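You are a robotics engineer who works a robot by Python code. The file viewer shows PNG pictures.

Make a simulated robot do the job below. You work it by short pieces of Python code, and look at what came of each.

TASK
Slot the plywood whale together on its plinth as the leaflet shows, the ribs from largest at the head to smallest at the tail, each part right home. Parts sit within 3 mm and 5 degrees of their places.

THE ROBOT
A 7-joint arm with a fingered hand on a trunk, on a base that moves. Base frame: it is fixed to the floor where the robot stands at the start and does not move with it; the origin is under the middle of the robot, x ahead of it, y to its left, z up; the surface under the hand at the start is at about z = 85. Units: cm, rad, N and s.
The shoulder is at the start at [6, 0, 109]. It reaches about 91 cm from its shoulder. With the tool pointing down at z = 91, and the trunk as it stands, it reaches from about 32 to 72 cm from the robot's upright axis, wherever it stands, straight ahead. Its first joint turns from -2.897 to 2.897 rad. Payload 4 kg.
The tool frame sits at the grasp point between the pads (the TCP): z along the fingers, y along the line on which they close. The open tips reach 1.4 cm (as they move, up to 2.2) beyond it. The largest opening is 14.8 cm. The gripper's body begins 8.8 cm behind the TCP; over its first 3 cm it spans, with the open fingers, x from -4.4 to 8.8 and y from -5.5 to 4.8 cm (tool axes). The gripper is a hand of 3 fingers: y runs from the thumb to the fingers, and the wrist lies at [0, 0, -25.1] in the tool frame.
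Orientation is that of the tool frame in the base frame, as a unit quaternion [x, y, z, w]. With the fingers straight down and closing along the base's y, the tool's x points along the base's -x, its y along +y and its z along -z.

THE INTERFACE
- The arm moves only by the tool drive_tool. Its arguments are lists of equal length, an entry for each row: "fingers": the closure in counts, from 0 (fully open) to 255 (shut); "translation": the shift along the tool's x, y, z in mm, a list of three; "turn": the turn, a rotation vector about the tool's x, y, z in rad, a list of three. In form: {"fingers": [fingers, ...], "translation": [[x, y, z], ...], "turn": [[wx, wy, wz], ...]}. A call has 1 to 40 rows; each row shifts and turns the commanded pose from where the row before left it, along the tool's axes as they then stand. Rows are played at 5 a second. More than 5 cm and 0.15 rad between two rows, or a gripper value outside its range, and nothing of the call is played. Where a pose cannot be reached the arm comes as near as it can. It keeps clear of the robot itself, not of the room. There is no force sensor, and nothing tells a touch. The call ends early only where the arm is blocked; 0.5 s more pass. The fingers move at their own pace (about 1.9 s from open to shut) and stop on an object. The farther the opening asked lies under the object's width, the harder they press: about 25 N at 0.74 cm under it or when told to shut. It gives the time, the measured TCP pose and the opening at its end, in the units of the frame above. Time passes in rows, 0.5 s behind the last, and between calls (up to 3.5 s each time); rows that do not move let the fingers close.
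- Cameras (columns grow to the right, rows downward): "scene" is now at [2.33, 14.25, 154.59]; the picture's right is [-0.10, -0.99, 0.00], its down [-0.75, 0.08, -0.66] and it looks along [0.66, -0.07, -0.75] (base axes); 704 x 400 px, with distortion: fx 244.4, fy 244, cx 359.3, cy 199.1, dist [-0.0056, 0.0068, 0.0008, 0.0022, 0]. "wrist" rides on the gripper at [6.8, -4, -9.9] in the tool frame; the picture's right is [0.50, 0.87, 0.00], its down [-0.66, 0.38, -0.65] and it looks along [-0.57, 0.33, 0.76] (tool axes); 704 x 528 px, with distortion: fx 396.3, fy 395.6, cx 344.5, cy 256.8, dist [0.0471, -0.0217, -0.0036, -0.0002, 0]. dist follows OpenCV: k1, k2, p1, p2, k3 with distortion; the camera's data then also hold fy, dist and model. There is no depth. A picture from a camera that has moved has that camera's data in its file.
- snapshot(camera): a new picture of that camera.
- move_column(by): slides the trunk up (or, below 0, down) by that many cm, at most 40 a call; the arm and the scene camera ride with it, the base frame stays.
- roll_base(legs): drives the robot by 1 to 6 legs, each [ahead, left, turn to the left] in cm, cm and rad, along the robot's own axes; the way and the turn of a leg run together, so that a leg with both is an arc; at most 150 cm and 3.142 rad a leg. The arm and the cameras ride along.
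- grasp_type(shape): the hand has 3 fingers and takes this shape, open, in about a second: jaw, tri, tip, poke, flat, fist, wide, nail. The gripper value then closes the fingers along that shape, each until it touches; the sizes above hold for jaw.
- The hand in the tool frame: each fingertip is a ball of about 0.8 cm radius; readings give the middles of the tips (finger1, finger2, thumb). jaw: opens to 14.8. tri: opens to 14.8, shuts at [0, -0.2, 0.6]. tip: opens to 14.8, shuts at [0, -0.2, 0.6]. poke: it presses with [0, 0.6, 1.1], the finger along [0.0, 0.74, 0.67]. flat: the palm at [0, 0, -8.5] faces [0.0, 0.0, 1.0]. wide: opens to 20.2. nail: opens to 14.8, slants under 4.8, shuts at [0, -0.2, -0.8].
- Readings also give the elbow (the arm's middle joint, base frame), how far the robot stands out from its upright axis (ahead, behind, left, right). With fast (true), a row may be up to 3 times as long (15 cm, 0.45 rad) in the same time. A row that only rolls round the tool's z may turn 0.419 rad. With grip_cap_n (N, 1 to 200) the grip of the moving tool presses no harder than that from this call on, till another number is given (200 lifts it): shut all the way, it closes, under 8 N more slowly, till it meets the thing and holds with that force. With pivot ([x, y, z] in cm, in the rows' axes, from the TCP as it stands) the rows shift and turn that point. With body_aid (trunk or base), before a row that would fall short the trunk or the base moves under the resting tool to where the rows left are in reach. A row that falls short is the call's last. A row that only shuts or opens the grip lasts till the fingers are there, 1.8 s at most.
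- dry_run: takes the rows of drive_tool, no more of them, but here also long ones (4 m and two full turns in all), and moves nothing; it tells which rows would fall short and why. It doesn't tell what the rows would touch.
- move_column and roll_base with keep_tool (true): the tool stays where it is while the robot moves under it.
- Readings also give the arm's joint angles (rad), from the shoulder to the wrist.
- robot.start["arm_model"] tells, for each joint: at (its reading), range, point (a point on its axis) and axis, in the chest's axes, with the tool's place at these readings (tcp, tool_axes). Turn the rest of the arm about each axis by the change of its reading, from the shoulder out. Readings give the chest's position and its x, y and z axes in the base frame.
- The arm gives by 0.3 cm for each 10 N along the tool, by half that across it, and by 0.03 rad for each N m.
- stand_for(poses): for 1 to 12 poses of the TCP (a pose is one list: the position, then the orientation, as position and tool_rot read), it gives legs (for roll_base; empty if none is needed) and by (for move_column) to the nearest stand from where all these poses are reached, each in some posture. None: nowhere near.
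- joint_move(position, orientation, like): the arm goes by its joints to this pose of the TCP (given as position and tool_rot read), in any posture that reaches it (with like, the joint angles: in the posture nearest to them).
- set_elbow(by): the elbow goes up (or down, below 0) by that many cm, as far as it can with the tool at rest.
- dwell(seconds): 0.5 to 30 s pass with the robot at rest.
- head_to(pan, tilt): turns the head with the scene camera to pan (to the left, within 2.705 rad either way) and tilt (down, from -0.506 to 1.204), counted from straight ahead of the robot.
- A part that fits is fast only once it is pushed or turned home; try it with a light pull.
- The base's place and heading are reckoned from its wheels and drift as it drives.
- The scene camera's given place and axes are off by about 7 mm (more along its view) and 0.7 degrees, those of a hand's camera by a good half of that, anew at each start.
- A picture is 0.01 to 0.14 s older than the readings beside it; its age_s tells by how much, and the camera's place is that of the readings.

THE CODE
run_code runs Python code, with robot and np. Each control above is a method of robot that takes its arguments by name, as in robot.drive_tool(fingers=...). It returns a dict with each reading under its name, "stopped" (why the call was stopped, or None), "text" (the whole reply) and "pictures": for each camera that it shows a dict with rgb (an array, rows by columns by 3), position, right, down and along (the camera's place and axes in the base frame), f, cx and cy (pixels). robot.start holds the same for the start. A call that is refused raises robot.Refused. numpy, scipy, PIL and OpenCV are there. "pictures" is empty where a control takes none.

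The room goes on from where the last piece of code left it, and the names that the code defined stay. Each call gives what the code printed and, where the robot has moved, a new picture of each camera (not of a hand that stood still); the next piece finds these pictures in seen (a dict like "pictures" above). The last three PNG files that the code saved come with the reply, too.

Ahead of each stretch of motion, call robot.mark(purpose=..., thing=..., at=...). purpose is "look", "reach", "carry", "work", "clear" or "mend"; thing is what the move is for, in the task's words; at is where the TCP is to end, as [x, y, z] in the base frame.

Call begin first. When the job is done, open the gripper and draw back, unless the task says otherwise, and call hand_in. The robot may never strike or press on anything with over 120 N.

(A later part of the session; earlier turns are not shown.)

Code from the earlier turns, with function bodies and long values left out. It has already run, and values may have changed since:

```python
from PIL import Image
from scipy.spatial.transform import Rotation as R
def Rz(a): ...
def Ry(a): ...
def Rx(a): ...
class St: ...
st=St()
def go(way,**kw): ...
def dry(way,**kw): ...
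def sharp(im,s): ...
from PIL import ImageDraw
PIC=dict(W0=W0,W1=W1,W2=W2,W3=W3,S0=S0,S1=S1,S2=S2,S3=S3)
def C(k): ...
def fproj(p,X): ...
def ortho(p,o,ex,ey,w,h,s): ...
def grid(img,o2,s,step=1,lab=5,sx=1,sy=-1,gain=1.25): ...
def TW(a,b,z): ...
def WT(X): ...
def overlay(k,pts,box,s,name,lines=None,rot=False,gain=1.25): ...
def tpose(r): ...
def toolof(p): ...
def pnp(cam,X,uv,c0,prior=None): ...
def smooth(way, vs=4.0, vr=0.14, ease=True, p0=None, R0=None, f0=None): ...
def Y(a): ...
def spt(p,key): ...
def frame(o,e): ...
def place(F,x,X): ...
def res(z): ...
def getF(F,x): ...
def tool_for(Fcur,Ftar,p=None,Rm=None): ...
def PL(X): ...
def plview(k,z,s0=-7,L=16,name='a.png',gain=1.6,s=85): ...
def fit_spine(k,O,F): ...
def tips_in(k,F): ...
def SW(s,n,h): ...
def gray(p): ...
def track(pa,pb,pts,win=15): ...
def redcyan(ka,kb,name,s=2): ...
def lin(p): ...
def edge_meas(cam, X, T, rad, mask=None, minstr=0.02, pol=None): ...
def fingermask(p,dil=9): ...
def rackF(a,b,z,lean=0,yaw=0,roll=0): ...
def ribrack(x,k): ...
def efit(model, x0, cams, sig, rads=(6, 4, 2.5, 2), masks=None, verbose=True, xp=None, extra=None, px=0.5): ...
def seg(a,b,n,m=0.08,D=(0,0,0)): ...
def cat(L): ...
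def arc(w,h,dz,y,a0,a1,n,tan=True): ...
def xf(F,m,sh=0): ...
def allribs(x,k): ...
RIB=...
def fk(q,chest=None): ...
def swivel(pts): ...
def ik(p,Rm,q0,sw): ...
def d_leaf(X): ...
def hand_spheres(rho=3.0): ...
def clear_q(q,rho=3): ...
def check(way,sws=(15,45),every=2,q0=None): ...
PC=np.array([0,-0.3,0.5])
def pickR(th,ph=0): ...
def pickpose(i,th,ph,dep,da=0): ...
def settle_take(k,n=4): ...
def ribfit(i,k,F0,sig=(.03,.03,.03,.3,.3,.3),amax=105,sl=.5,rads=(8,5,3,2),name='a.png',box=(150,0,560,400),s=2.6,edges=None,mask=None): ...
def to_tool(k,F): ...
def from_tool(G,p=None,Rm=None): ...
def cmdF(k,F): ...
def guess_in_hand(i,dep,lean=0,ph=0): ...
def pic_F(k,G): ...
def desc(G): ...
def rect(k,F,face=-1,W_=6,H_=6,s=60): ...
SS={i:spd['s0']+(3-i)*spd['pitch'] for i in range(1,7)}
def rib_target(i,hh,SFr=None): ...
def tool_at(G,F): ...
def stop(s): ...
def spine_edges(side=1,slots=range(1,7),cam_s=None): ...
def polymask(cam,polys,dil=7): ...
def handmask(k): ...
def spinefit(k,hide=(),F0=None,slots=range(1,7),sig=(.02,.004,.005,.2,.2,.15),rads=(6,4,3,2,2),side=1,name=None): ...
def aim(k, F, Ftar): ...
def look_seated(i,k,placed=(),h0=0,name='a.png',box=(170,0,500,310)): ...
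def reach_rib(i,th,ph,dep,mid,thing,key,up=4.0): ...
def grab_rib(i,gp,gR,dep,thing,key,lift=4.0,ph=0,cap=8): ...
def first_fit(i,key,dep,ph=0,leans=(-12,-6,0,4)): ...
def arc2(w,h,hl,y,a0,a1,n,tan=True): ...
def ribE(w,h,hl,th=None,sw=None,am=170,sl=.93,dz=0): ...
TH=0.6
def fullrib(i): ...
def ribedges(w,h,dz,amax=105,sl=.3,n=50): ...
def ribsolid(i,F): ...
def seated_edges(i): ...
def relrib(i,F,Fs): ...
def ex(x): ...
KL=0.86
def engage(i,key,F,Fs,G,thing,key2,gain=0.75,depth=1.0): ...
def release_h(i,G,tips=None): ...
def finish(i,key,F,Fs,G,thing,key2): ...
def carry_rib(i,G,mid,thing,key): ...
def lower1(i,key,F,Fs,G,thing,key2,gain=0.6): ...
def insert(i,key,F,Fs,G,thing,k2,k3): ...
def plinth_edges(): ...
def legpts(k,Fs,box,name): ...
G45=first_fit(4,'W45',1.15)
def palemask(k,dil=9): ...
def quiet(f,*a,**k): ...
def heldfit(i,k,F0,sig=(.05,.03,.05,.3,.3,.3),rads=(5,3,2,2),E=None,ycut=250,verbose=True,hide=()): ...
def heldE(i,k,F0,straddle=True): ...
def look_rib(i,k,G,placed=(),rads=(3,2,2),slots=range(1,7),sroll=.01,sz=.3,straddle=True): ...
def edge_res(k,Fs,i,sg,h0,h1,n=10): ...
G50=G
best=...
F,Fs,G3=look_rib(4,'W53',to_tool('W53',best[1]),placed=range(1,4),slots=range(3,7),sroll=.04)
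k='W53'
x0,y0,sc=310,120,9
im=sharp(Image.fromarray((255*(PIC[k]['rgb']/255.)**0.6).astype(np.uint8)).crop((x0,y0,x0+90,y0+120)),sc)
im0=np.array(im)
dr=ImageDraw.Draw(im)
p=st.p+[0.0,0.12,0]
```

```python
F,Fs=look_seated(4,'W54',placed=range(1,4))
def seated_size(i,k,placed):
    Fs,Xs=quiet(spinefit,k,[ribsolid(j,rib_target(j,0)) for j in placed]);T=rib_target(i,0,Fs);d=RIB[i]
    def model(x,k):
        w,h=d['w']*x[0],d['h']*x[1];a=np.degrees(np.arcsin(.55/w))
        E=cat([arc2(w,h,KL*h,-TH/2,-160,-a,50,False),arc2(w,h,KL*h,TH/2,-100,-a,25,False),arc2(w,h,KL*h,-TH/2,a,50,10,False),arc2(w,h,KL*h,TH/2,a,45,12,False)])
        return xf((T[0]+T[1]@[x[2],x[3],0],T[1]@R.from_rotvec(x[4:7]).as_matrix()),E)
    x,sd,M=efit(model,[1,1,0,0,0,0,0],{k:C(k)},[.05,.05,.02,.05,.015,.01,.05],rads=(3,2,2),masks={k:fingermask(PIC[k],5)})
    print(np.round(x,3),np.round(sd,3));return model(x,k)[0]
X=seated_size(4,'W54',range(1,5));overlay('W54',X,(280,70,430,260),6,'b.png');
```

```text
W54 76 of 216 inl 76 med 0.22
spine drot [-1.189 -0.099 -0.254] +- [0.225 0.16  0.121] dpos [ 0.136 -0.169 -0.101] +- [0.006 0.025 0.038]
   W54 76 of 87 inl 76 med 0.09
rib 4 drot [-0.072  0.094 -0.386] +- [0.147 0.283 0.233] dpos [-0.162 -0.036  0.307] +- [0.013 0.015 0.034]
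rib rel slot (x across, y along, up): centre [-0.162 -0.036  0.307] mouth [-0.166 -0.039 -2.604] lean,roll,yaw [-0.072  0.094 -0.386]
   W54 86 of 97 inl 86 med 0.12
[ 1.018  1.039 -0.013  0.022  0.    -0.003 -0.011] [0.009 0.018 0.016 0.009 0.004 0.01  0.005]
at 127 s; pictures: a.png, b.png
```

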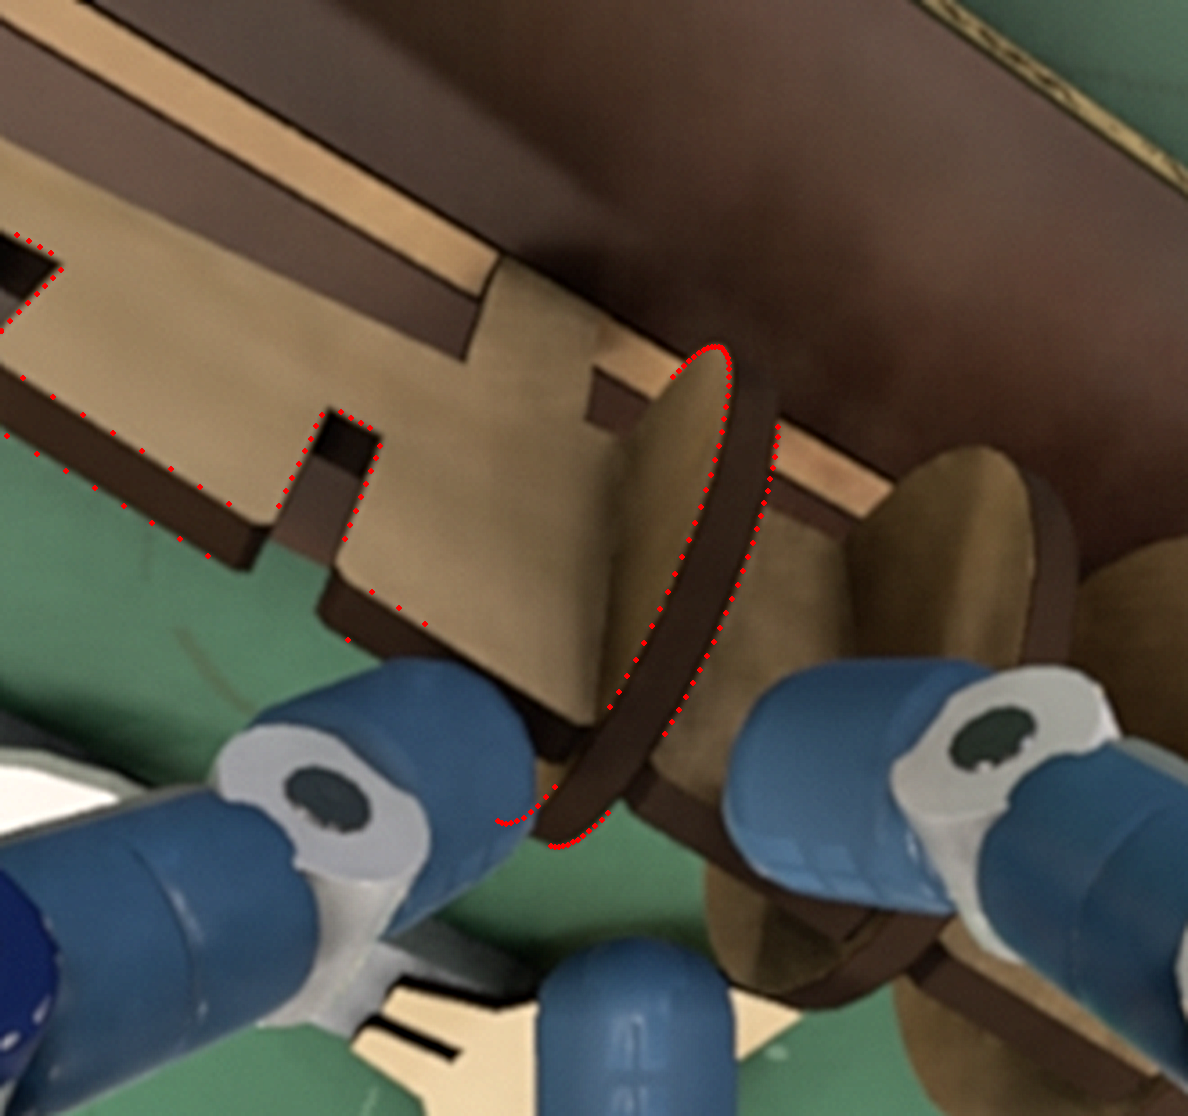

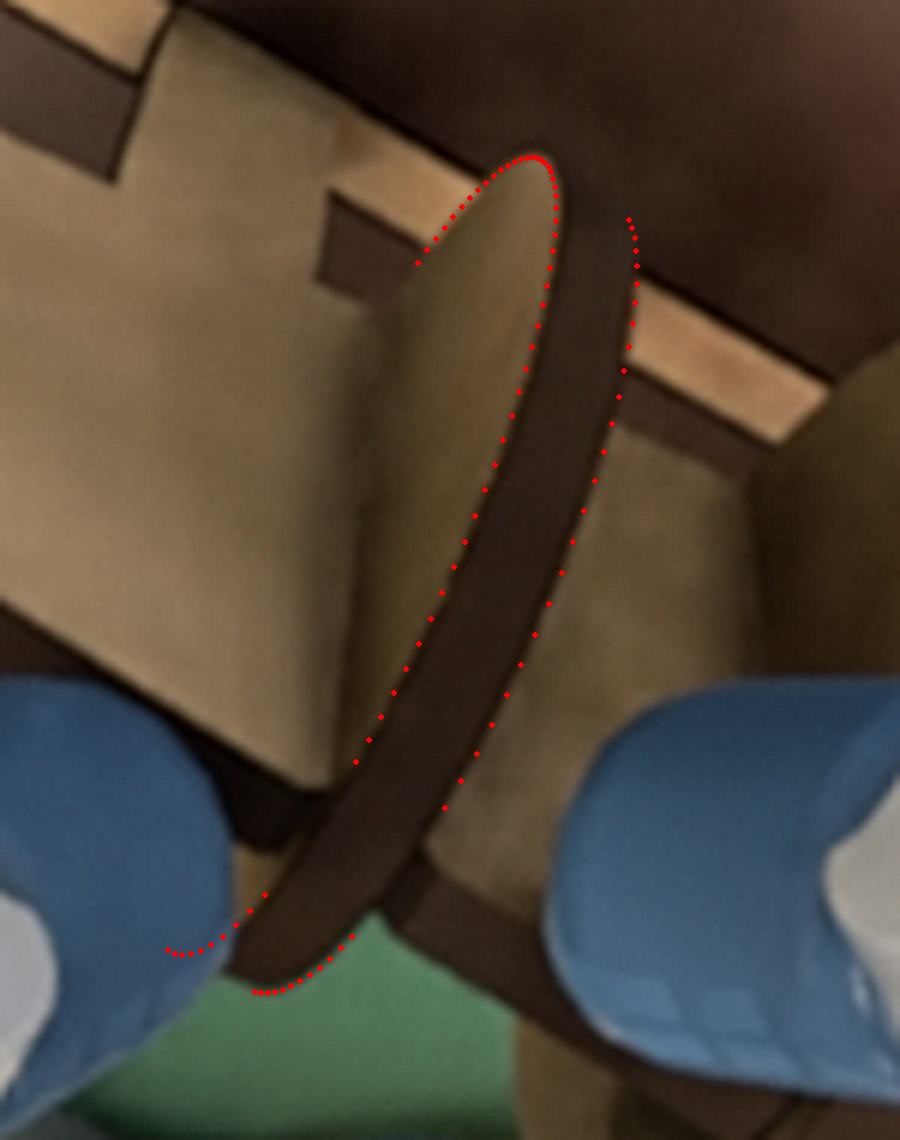

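```python
def seated_scale(i,k,placed,slots=range(1,7)):
    Fs,Xs=quiet(spinefit,k,[ribsolid(j,rib_target(j,0)) for j in placed],slots=slots);T=rib_target(i,0,Fs);d=RIB[i];c=C(k)
    def model(x,k):
        w,h=d['w']*x[0],d['h']*x[0]*x[1];a=np.degrees(np.arcsin(.55/w))
        E=cat([arc2(w,h,KL*h,-TH/2,-150,-a,50,False),arc2(w,h,KL*h,TH/2,-70,-a,25,False),arc2(w,h,KL*h,-TH/2,a,50,10,False),arc2(w,h,KL*h,TH/2,a,45,12,False)])
        return xf((T[0]+T[1]@[x[2],x[3],0],T[1]@R.from_rotvec(x[4:7]).as_matrix()),E)
    x,sd,M=efit(model,[1.01,1,0,0,0,0,0],{k:c},[.05,.002,.02,.06,.015,.008,.05],rads=(4,3,2,2),masks={k:fingermask(PIC[k],5)|polymask(c,[ribsolid(j,rib_target(j,0,Fs)) for j in placed if j>i],3)},verbose=False)
    print(i,k,'n',M[k][2].sum(),np.round(x,3),np.round(sd[:4],3))
for i,k,pl in((1,'W28',1),(1,'W31',1),(2,'W34',2),(2,'W37',2),(3,'W43',3),(3,'W46',3),(3,'W47',3),(2,'W46',3),(1,'W46',3),(4,'W54',4)):
    seated_scale(i,k,range(1,pl+1),slots=range(pl+1,7))
```

```text
1 W28 n 87 [ 1.007  1.    -0.026 -0.023 -0.006 -0.004 -0.001] [0.002 0.002 0.011 0.008]
1 W31 n 72 [ 1.013  1.    -0.001 -0.03  -0.004 -0.002  0.001] [0.004 0.002 0.018 0.018]
2 W34 n 79 [ 1.009  1.    -0.002  0.011 -0.005 -0.     0.016] [0.004 0.002 0.016 0.009]
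2 W37 n 84 [ 1.014  1.     0.006 -0.006 -0.004  0.001  0.014] [0.004 0.002 0.015 0.012]
3 W43 n 64 [ 1.028  1.    -0.008 -0.027 -0.01  -0.    -0.006] [0.005 0.002 0.018 0.012]
3 W46 n 79 [ 1.022  1.    -0.006 -0.026 -0.01  -0.001 -0.008] [0.006 0.002 0.019 0.013]
3 W47 n 70 [ 1.033  1.    -0.006 -0.011 -0.007  0.001 -0.003] [0.005 0.002 0.017 0.014]
2 W46 n 70 [ 1.019  1.     0.004  0.001 -0.005  0.003  0.016] [0.005 0.002 0.019 0.017]
1 W46 n 72 [ 1.025  1.    -0.016 -0.084 -0.009 -0.003 -0.009] [0.003 0.002 0.016 0.024]
4 W54 n 89 [ 1.025  1.     0.003  0.028 -0.002 -0.001 -0.009] [0.003 0.002 0.008 0.008]
at 127 s; pictures: none, as the robot has not moved
```

```python
import copy
RIB0=copy.deepcopy(RIB)
for i,(w,h) in{1:(4.30,5.405),2:(3.80,4.77),3:(3.29,4.117),4:(2.776,3.469),5:(2.265,2.825),6:(1.755,2.185)}.items(): RIB[i]['w'],RIB[i]['h']=w,h
for i,ks in{1:('W22','W23'),2:('W29','W30a'),3:('W35','W36a'),4:('W44','W45a')}.items():
    d=RIB[i]
    for k in ks:
        Fr=quiet(ribfit,i,k,rackF(d['a'],d['b'],d['z'],0,0.15),sig=(.03,.01,.01,.4,.4,.4),amax=115,sl=min(.5,(d['h']-1.5)/d['h']),name=None)
        print(i,k,'pos',np.round(WT(Fr[0]),2),'floor',round(Fr[0][2]-KL*d['h'],2))
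for i in(5,6):
  d=RIB[i]
  for k in('W3','W4','W5','W22','W24','W29','W30','W35','W36','W44','W45'):
    q=fproj(C(k),TW(d['a'],d['b'],d['z'])[None])[0];print(i,k,np.round(q),end='; ')
  print()
print(PC)
```

```text
1 W22 pos [ 10.89 -21.13  90.93] floor 86.28
1 W23 pos [ 10.77 -21.37  90.93] floor 86.28
2 W29 pos [18.2  -6.19 90.23] floor 86.13
2 W30a pos [18.   -6.23 90.4 ] floor 86.3
3 W35 pos [ 10.81 -33.33  89.72] floor 86.18
3 W36a pos [ 10.74 -33.26  89.87] floor 86.33
4 W44 pos [ 18.31 -25.19  88.99] floor 86.01
4 W45a pos [ 18.24 -25.3   89.12] floor 86.14
5 W3 [410. 186.]; 5 W4 [570. -69.]; 5 W5 [711. -47.]; 5 W22 [ 462. -216.]; 5 W24 [ 474. -224.]; 5 W29 [33. 97.]; 5 W30 [57. 98.]; 5 W35 [-6323. 15266.]; 5 W36 [-7671. 18058.]; 5 W44 [ 1525. 30997.]; 5 W45 [ 1470. 26196.]; 
6 W3 [360. 241.]; 6 W4 [558. 104.]; 6 W5 [649. 186.]; 6 W22 [473.  74.]; 6 W24 [481.  71.]; 6 W29 [190. 234.]; 6 W30 [201. 232.]; 6 W35 [ 720. -242.]; 6 W36 [ 725. -244.]; 6 W44 [ 396. -153.]; 6 W45 [ 393. -154.]; 
[ 0.  -0.3  0.5]
at 127 s; pictures: none, as the robot has not moved
```

```python
RIB[5]['z']=86.2+KL*RIB[5]['h'];RIB[6]['z']=86.2+KL*RIB[6]['h'];RIB[5]['b']-=0.08;RIB[6]['b']-=0.08;RIB[6]['a']-=0.08
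print(pickpose(5,10,0,1.05)[0])
gp,gR=reach_rib(5,10,0,1.05,[((64,7,106),Ry(-3)@Y(-28),170),((81,-4,102.5),Ry(-8)@Y(-75),168)],'fifth rib','W55')
```

```text
[87.996 -8.87  90.949]
sw 15 arm clr 9.4 hand clr 8.9 ikerr 0.00 maxreach 63.4 q [-0.14   1.11  -0.293  0.826  0.276  1.06   0.008]
sw 45 arm clr 9.5 hand clr 8.9 ikerr 0.00 maxreach 63.4 q [-0.326  1.221 -0.85   0.826  0.844  1.173 -0.192]
15 rows: every row is in reach
fingertips at the last pose, as now bent (base frame): [[89.4, -7.4, 94.4], [89.0, -10.4, 94.4], [86.4, -8.7, 93.9]]
t 130.4 stopped None pos [88.03, -9.12, 94.82] err [ 0.034 -0.25  -0.129] roterr deg [ 0.223 -0.164  0.018] open 5.04
  q [-0.321, 1.216, -0.829, 0.838, 0.831, 1.157, -0.195] elbow [51.88, -2.27, 124.5] base [14.5, -10.31, 0.002] chest [14.43, -10.02, 115.26] tips [[2.87, 1.74, 0.6], [-2.92, 1.6, 0.58], [0.05, -3.3, 0.59]]
   W55 72 of 72 inl 71 med 0.13
rib 5 drot [0.008 0.007 0.477] +- [0.176 0.275 0.156] dpos [ 0.065 -0.027 -0.264] +- [0.028 0.021 0.048]
offset [ 0.024 -0.026  0.032] swivel 43.81687488344757 clear (np.float64(9.311942312317953), np.float64(12.419555556946388))
sw 43.81687488344757 arm clr 7.3 hand clr 12.6 ikerr 0.00 maxreach 63.3 q [-0.317  1.274 -0.81   0.837  0.847  1.102 -0.199]
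at 130 s; pictures: scene, wrist, a.png
```

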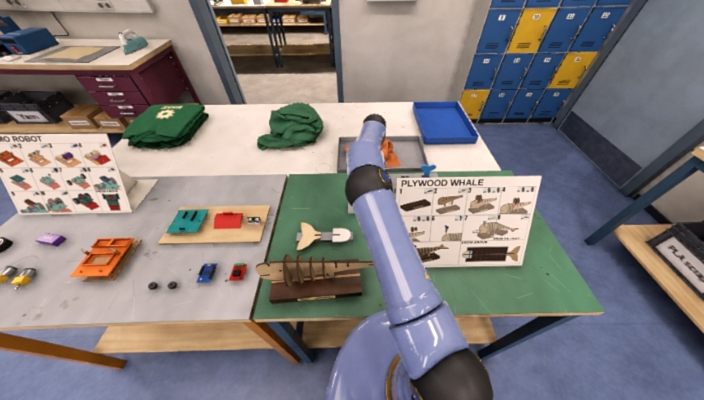

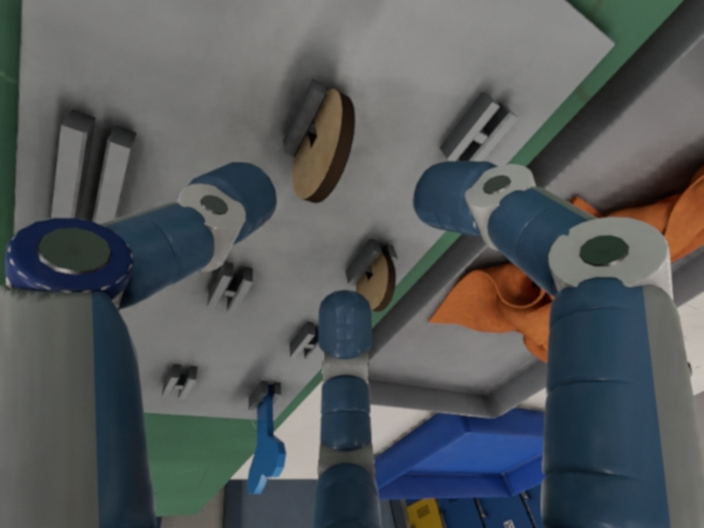

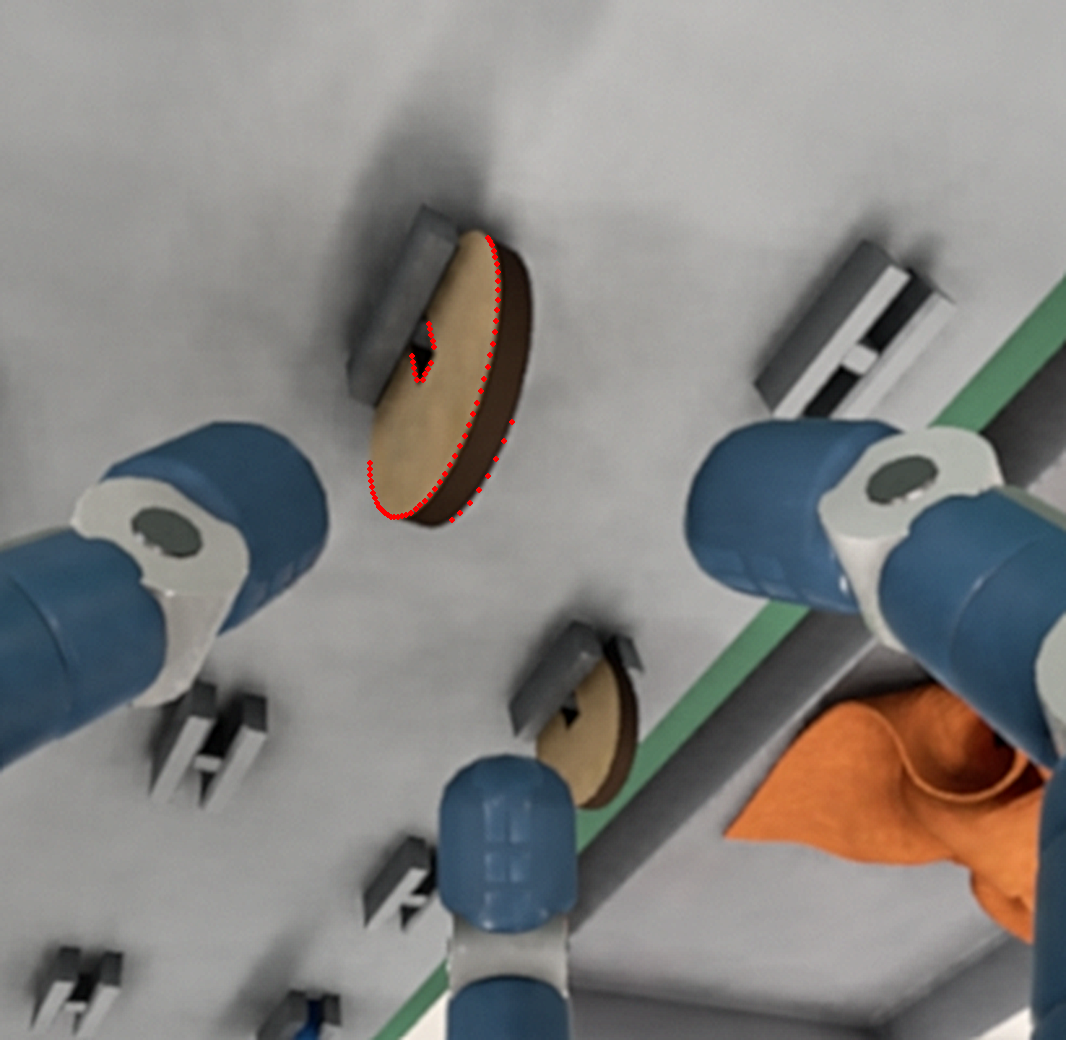

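```python
grab_rib(5,gp,gR,1.05,'fifth rib','W56'); G=first_fit(5,'W56',1.05); G56=G
```

```text
t 133.4 stopped None pos [88.09, -8.76, 90.74] err [ 0.07   0.137 -0.225] roterr deg [ 0.223 -0.164  0.018] open 0.62
  q [-0.314, 1.271, -0.798, 0.841, 0.84, 1.093, -0.201] elbow [52.43, -2.38, 122.57] base [14.51, -10.31, 0.002] chest [14.43, -10.02, 115.26] tips [[0.61, 0.37, 0.52], [-0.61, 0.41, 0.44], [-0.06, -1.33, 0.58]]
t 134.9 stopped None pos [88.16, -8.99, 94.85] err [ 0.14  -0.093 -0.115] roterr deg [ 0.139 -0.241  0.011] open 0.6
  q [-0.325, 1.218, -0.848, 0.826, 0.845, 1.173, -0.195] elbow [51.76, -2.09, 124.49] base [14.51, -10.31, 0.002] chest [14.5, -9.98, 114.93] tips [[0.61, 0.37, 0.52], [-0.61, 0.41, 0.44], [-0.06, -1.33, 0.58]]
   W56 76 of 134 inl 75 med 0.13
rib 5 drot [ 0.008 -0.006 -0.003] +- [0.137 0.641 0.21 ] dpos [-0.002 -0.001  0.004] +- [0.022 0.016 0.046]
in hand: o [-0.072 -0.578  2.169] lean,roll,yaw [-3.188 -0.035  0.286]
at 135 s; pictures: scene, wrist, b.png, a.png
```

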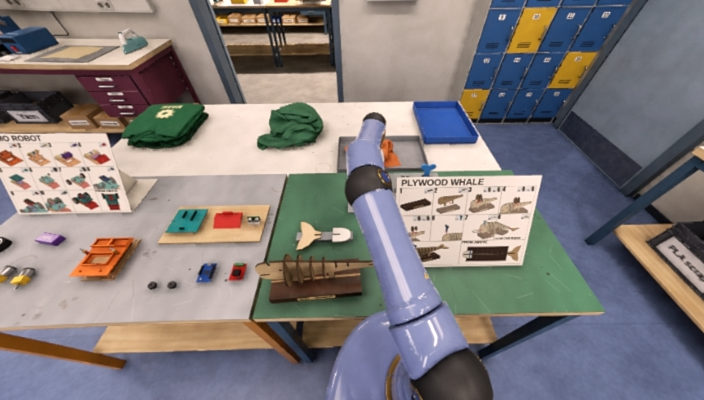

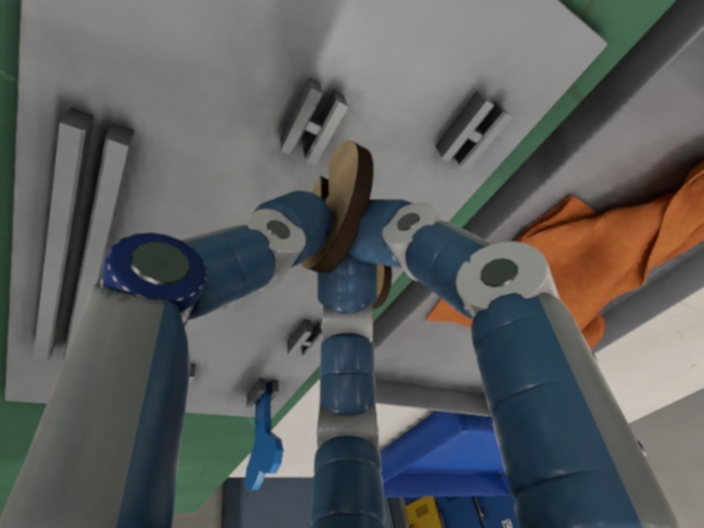

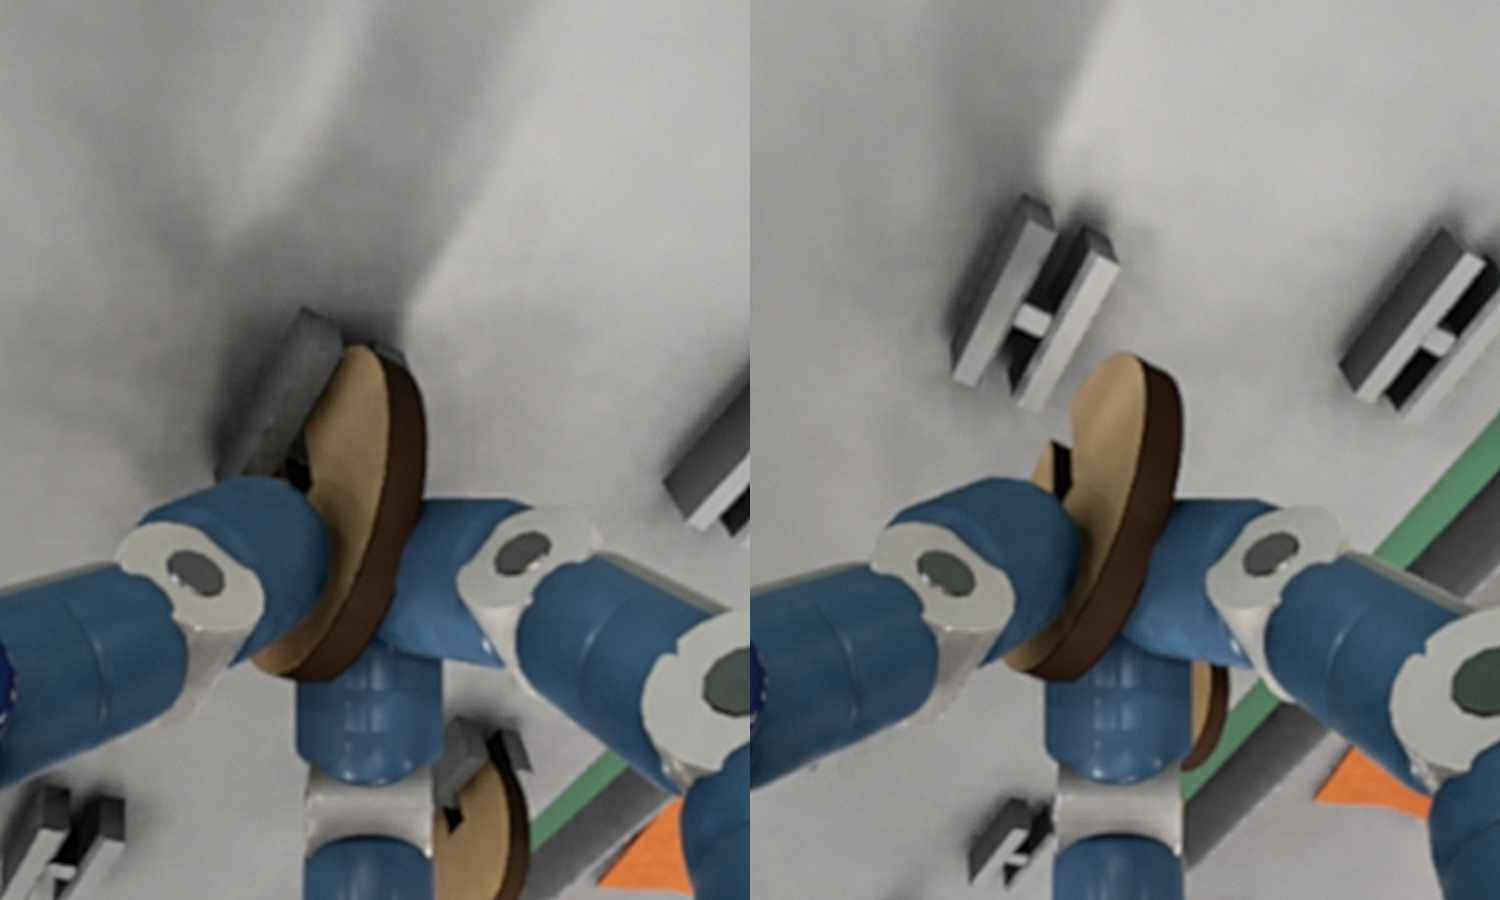

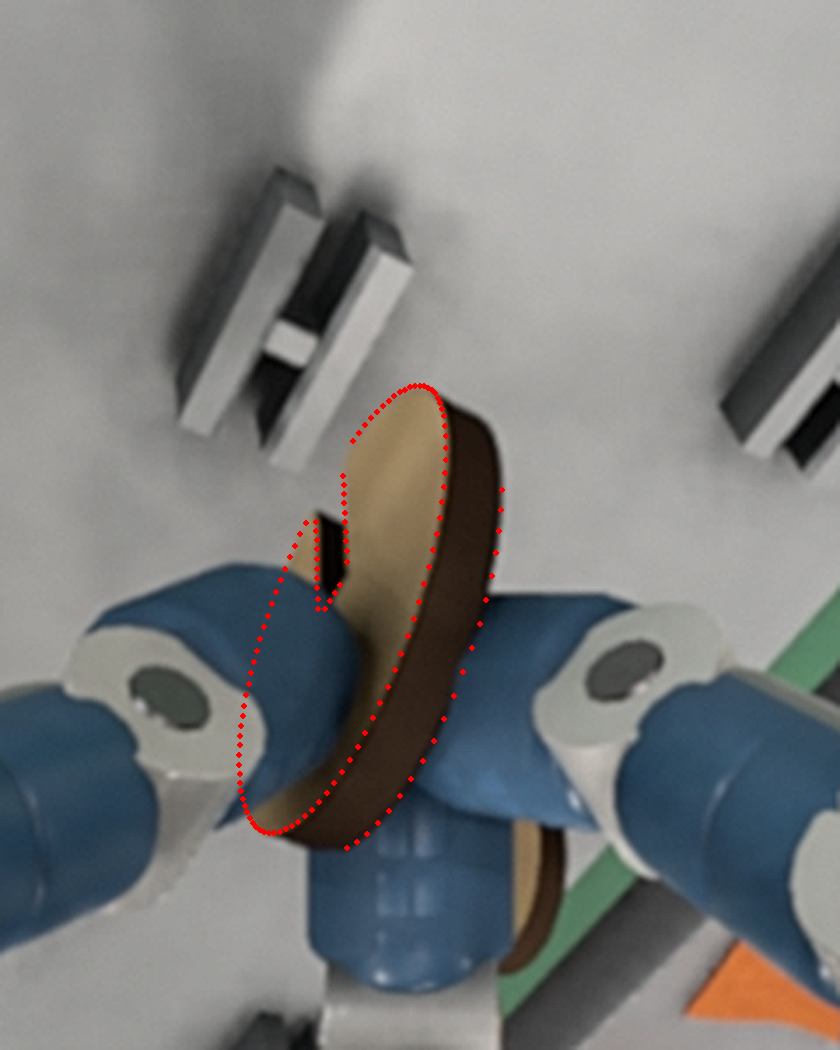

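```python
def carry_rib(i,G,mid,thing,key):
    hh=stop(SS[i])+KL*RIB[i]['h']+0.8
    hp,hR=tool_at(G,rib_target(i,hh));hp=hp+[-0.05,0.12,0]
    way=smooth(mid+[(hp+[6,-0.8,2.0],Rz(-9)@hR,255),(hp+[0.3,0,0.9],hR,255)],vs=3.8,vr=0.125)+[(hp+[0,0,.35],hR,255,4.99,.149),(hp,hR,255,4.99,.149)]
    check(way);dr=dry(way);assert 'every row is in reach' in dr['text']
    robot.mark(purpose='carry',thing=thing,at=hp.tolist())
    r=go(way);settle_take(key)
    return look_rib(i,key,G,placed=range(1,i),rads=(5,3,2,2),slots=range(max(1,i-1),7),straddle=False,sroll=.03)
F,Fs,G=carry_rib(5,G,[((85,-6,99.5),Ry(-8)@Y(-88),255),((72,2,105),Ry(-3)@Y(-45),255)],'fifth rib','W57')
```

```text
sw 15 arm clr 10.6 hand clr 9.9 ikerr 0.00 maxreach 63.0 q [-1.47   0.272 -1.114  2.19   0.398  0.847 -1.434]
sw 45 arm clr 10.7 hand clr 9.9 ikerr 0.00 maxreach 63.0 q [-1.687  0.719 -1.569  2.19   0.881  1.135 -1.886]
18 rows: every row is in reach
fingertips at the last pose, as now bent (base frame): [[50.6, 7.2, 102.8], [51.8, 7.2, 102.8], [51.1, 5.5, 102.6]]
t 138.8 stopped None pos [51.18, 6.68, 103.24] err [ 0.135 -0.176 -0.077] roterr deg [ 0.136 -0.12   0.09 ] open 0.6
  q [-1.134, 0.185, -0.724, 2.192, 0.243, 0.798, -1.292] elbow [26.47, -3.18, 147.98] base [14.51, -10.31, 0.002] chest [14.45, -10.06, 115.14] tips [[0.61, 0.37, 0.52], [-0.61, 0.41, 0.44], [-0.06, -1.33, 0.58]]
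   W57 74 of 134 inl 72 med 0.16
sd [0.13 0.62 0.22] [0.03  0.015 0.044]
   W57 68 of 108 inl 68 med 0.16
spine drot [-1.043 -0.162 -0.224] +- [0.238 0.191 0.124] dpos [ 0.115 -0.077 -0.107] +- [0.008 0.021 0.052]
rib rel slot (x across, y along, up): centre [ 0.149 -0.044  6.11 ] mouth [ 0.09  -0.005  3.682] lean,roll,yaw [0.925 1.391 0.073]
in hand: o [-0.104 -0.537  2.166] lean,roll,yaw [-2.221  0.389 -0.008]
at 139 s; pictures: scene, wrist, a.png
```

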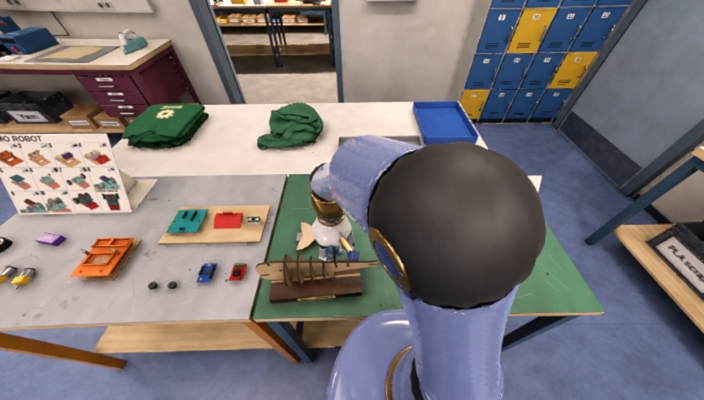

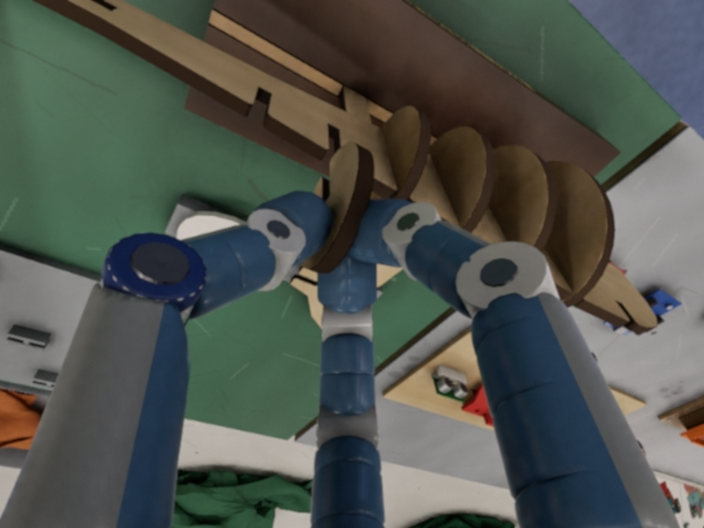

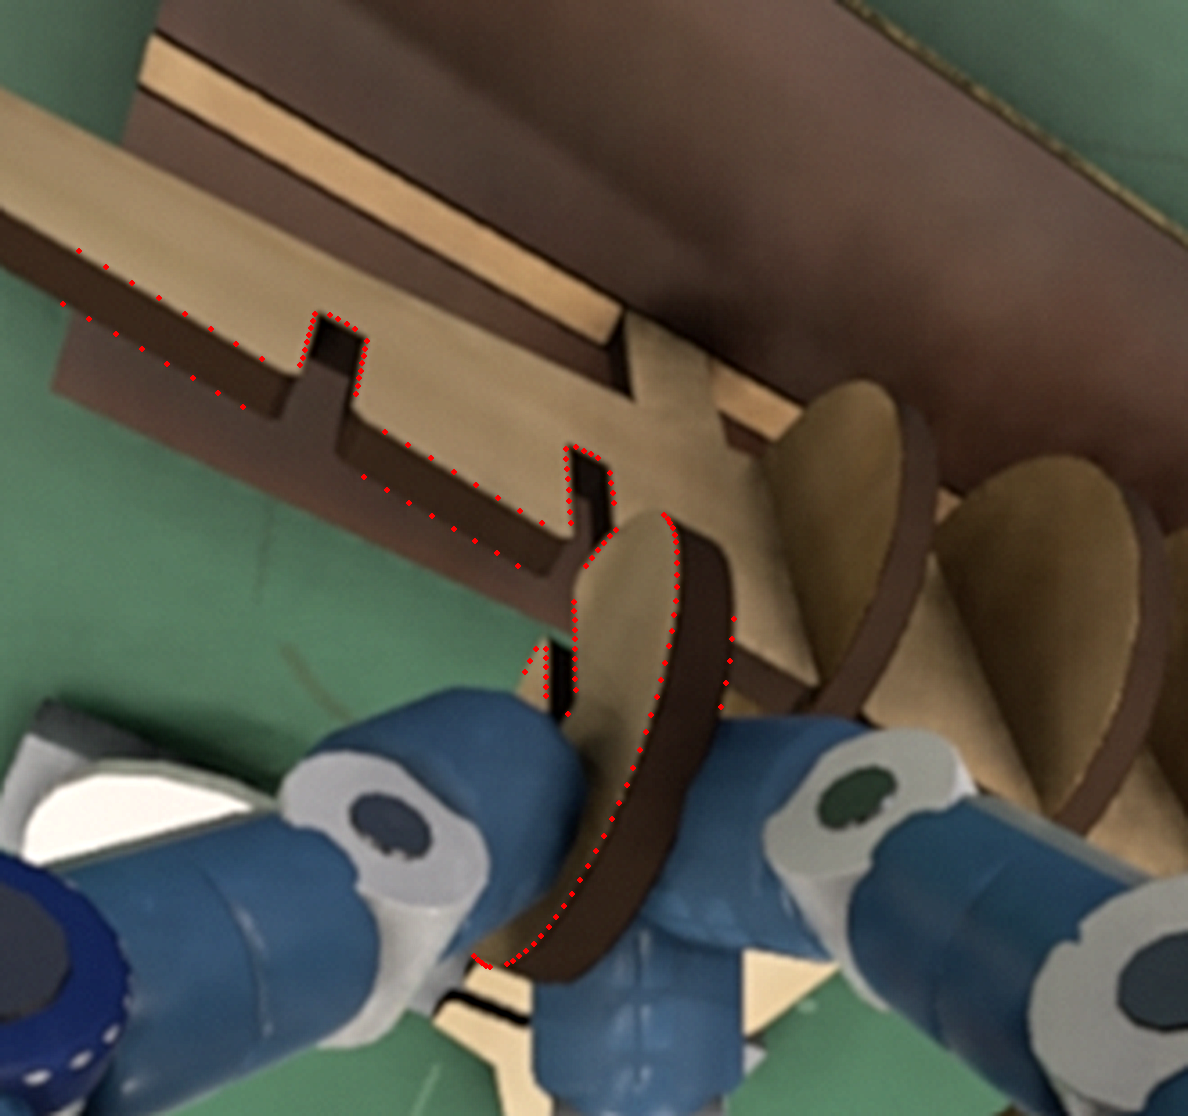

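```python
F,Fs,G=lower1(5,'W57',F,Fs,G,'fifth rib','W58',gain=0.85);print(release_h(5,G),stop(SS[5]))
```

```text
t 140.1 stopped None pos [51.04, 6.98, 100.38] err [ 0.126  0.044 -0.154] roterr deg [-0.07  -0.229  0.13 ] open 0.6
  q [-1.122, 0.243, -0.691, 2.236, 0.278, 0.695, -1.304] elbow [27.13, -1.27, 147.08] base [14.51, -10.31, 0.002] chest [14.47, -10.06, 115.14] tips [[0.61, 0.37, 0.52], [-0.61, 0.41, 0.44], [-0.06, -1.33, 0.58]]
   W58 61 of 89 inl 61 med 0.14
sd [0.12 0.22 0.21] [0.015 0.008 0.02 ]
   W58 49 of 108 inl 49 med 0.15
spine drot [-1.396 -0.183 -0.18 ] +- [0.324 0.189 0.155] dpos [ 0.06  -0.112 -0.17 ] +- [0.007 0.039 0.076]
rib rel slot (x across, y along, up): centre [-0.063  0.088  3.42 ] mouth [-0.078  0.032  0.992] lean,roll,yaw [-1.323  0.353 -0.157]
in hand: o [-0.093 -0.582  2.149] lean,roll,yaw [-3.358  0.381 -0.178]
2.245949924637341 2.8896857727334524
at 140 s; pictures: scene, wrist, a.png
```

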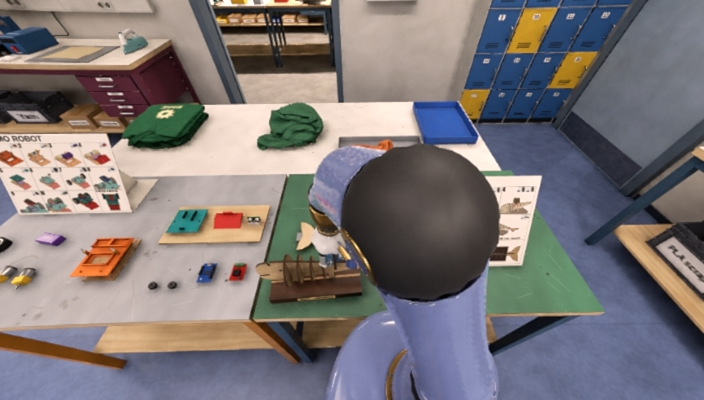

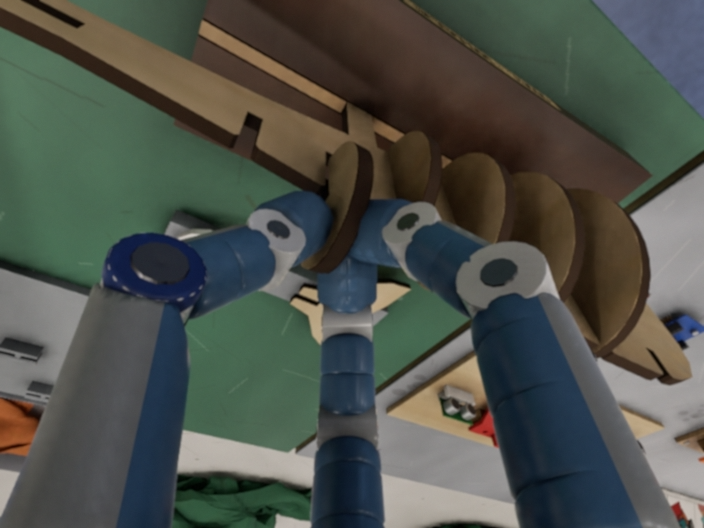

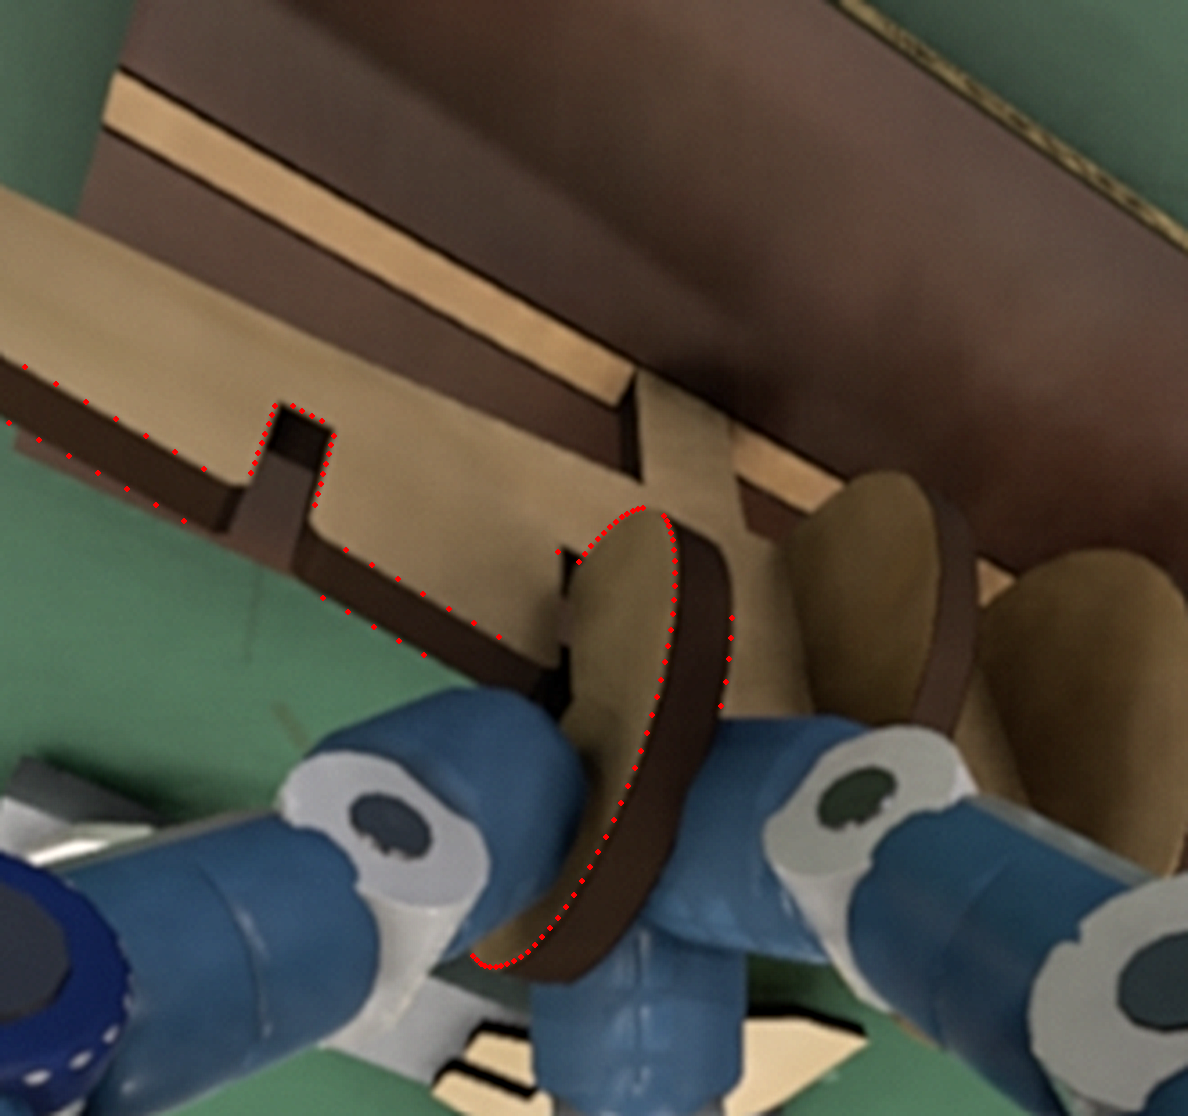

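```python
FS={}
for k,pl in(('W46',3),('W47',3),('W49',3),('W54',4),('W57',4),('W58',4),('W37',2),('W31',1),('W25',0),('W21',0)):
    hide=[ribsolid(j,rib_target(j,0)) for j in range(1,pl+1)]
    held={'W46':(4,G45),'W47':(4,G45),'W49':(4,G50),'W57':(5,G56),'W58':(5,G56)}.get(k)
    if held: hide.append(ribsolid(held[0],pic_F(k,held[1])))
    print(k,end=' ');FS[k]=spinefit(k,hide,slots=range(max(pl,1)+(k in('W25','W31','W37')),7))[0]
```

```text
W46    W46 96 of 144 inl 96 med 0.20
spine drot [-0.617 -0.246 -0.225] +- [0.196 0.17  0.09 ] dpos [ 0.149 -0.162 -0.079] +- [0.006 0.018 0.042]
W47    W47 86 of 144 inl 86 med 0.22
spine drot [-0.83  -0.183 -0.409] +- [0.225 0.165 0.111] dpos [-0.05  -0.107 -0.085] +- [0.006 0.025 0.041]
W49    W49 84 of 144 inl 84 med 0.23
spine drot [-1.018 -0.221 -0.518] +- [0.223 0.162 0.113] dpos [ 0.028 -0.156 -0.197] +- [0.006 0.024 0.04 ]
W54    W54 76 of 108 inl 76 med 0.22
spine drot [-1.189 -0.099 -0.254] +- [0.225 0.16  0.121] dpos [ 0.136 -0.169 -0.101] +- [0.006 0.025 0.038]
W57    W57 67 of 108 inl 67 med 0.16
spine drot [-1.046 -0.162 -0.224] +- [0.238 0.191 0.124] dpos [ 0.115 -0.076 -0.105] +- [0.008 0.022 0.054]
W58    W58 49 of 108 inl 49 med 0.15
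spine drot [-1.396 -0.183 -0.18 ] +- [0.324 0.189 0.155] dpos [ 0.06  -0.112 -0.17 ] +- [0.007 0.039 0.076]
W37    W37 105 of 144 inl 104 med 0.17
spine drot [ 0.046 -0.157 -0.3  ] +- [0.162 0.157 0.083] dpos [ 0.041 -0.013 -0.039] +- [0.005 0.011 0.03 ]
W31    W31 100 of 180 inl 100 med 0.10
spine drot [ 0.282 -0.122 -0.138] +- [0.133 0.15  0.08 ] dpos [-0.019  0.077 -0.012] +- [0.006 0.009 0.031]
W25    W25 72 of 180 inl 72 med 0.10
spine drot [ 0.382 -0.14  -0.05 ] +- [0.167 0.167 0.121] dpos [ 0.105  0.106 -0.015] +- [0.01  0.015 0.059]
W21    W21 62 of 216 inl 45 med 0.12
spine drot [ 2.305 -0.097  0.68 ] +- [0.137 0.225 0.063] dpos [0.169 0.102 0.053] +- [0.059 0.025 0.121]
at 140 s; pictures: none, as the robot has not moved
```

```python
def faceview(k,s0,s1,h0,h1,sc,Fs=None,step=1,lab=2):
    Fs=FS[k] if Fs is None else Fs
    o=Fs[0]+Fs[1]@[s0,TH/2,h1]
    return grid(ortho(C(k),o,Fs[1][:,0],-Fs[1][:,2],s1-s0,h1-h0,sc),(s0,h1),sc,step,lab)
Image.fromarray(np.vstack([faceview(k,-20,0,-7.5,4,70) for k in('W57','W58')])).save('a.png')
Image.fromarray(np.vstack([faceview(k,-4,17,-7.5,7,60) for k in('W25','W21')])).save('b.png')
```

```text
at 140 s; pictures: a.png, b.png
```

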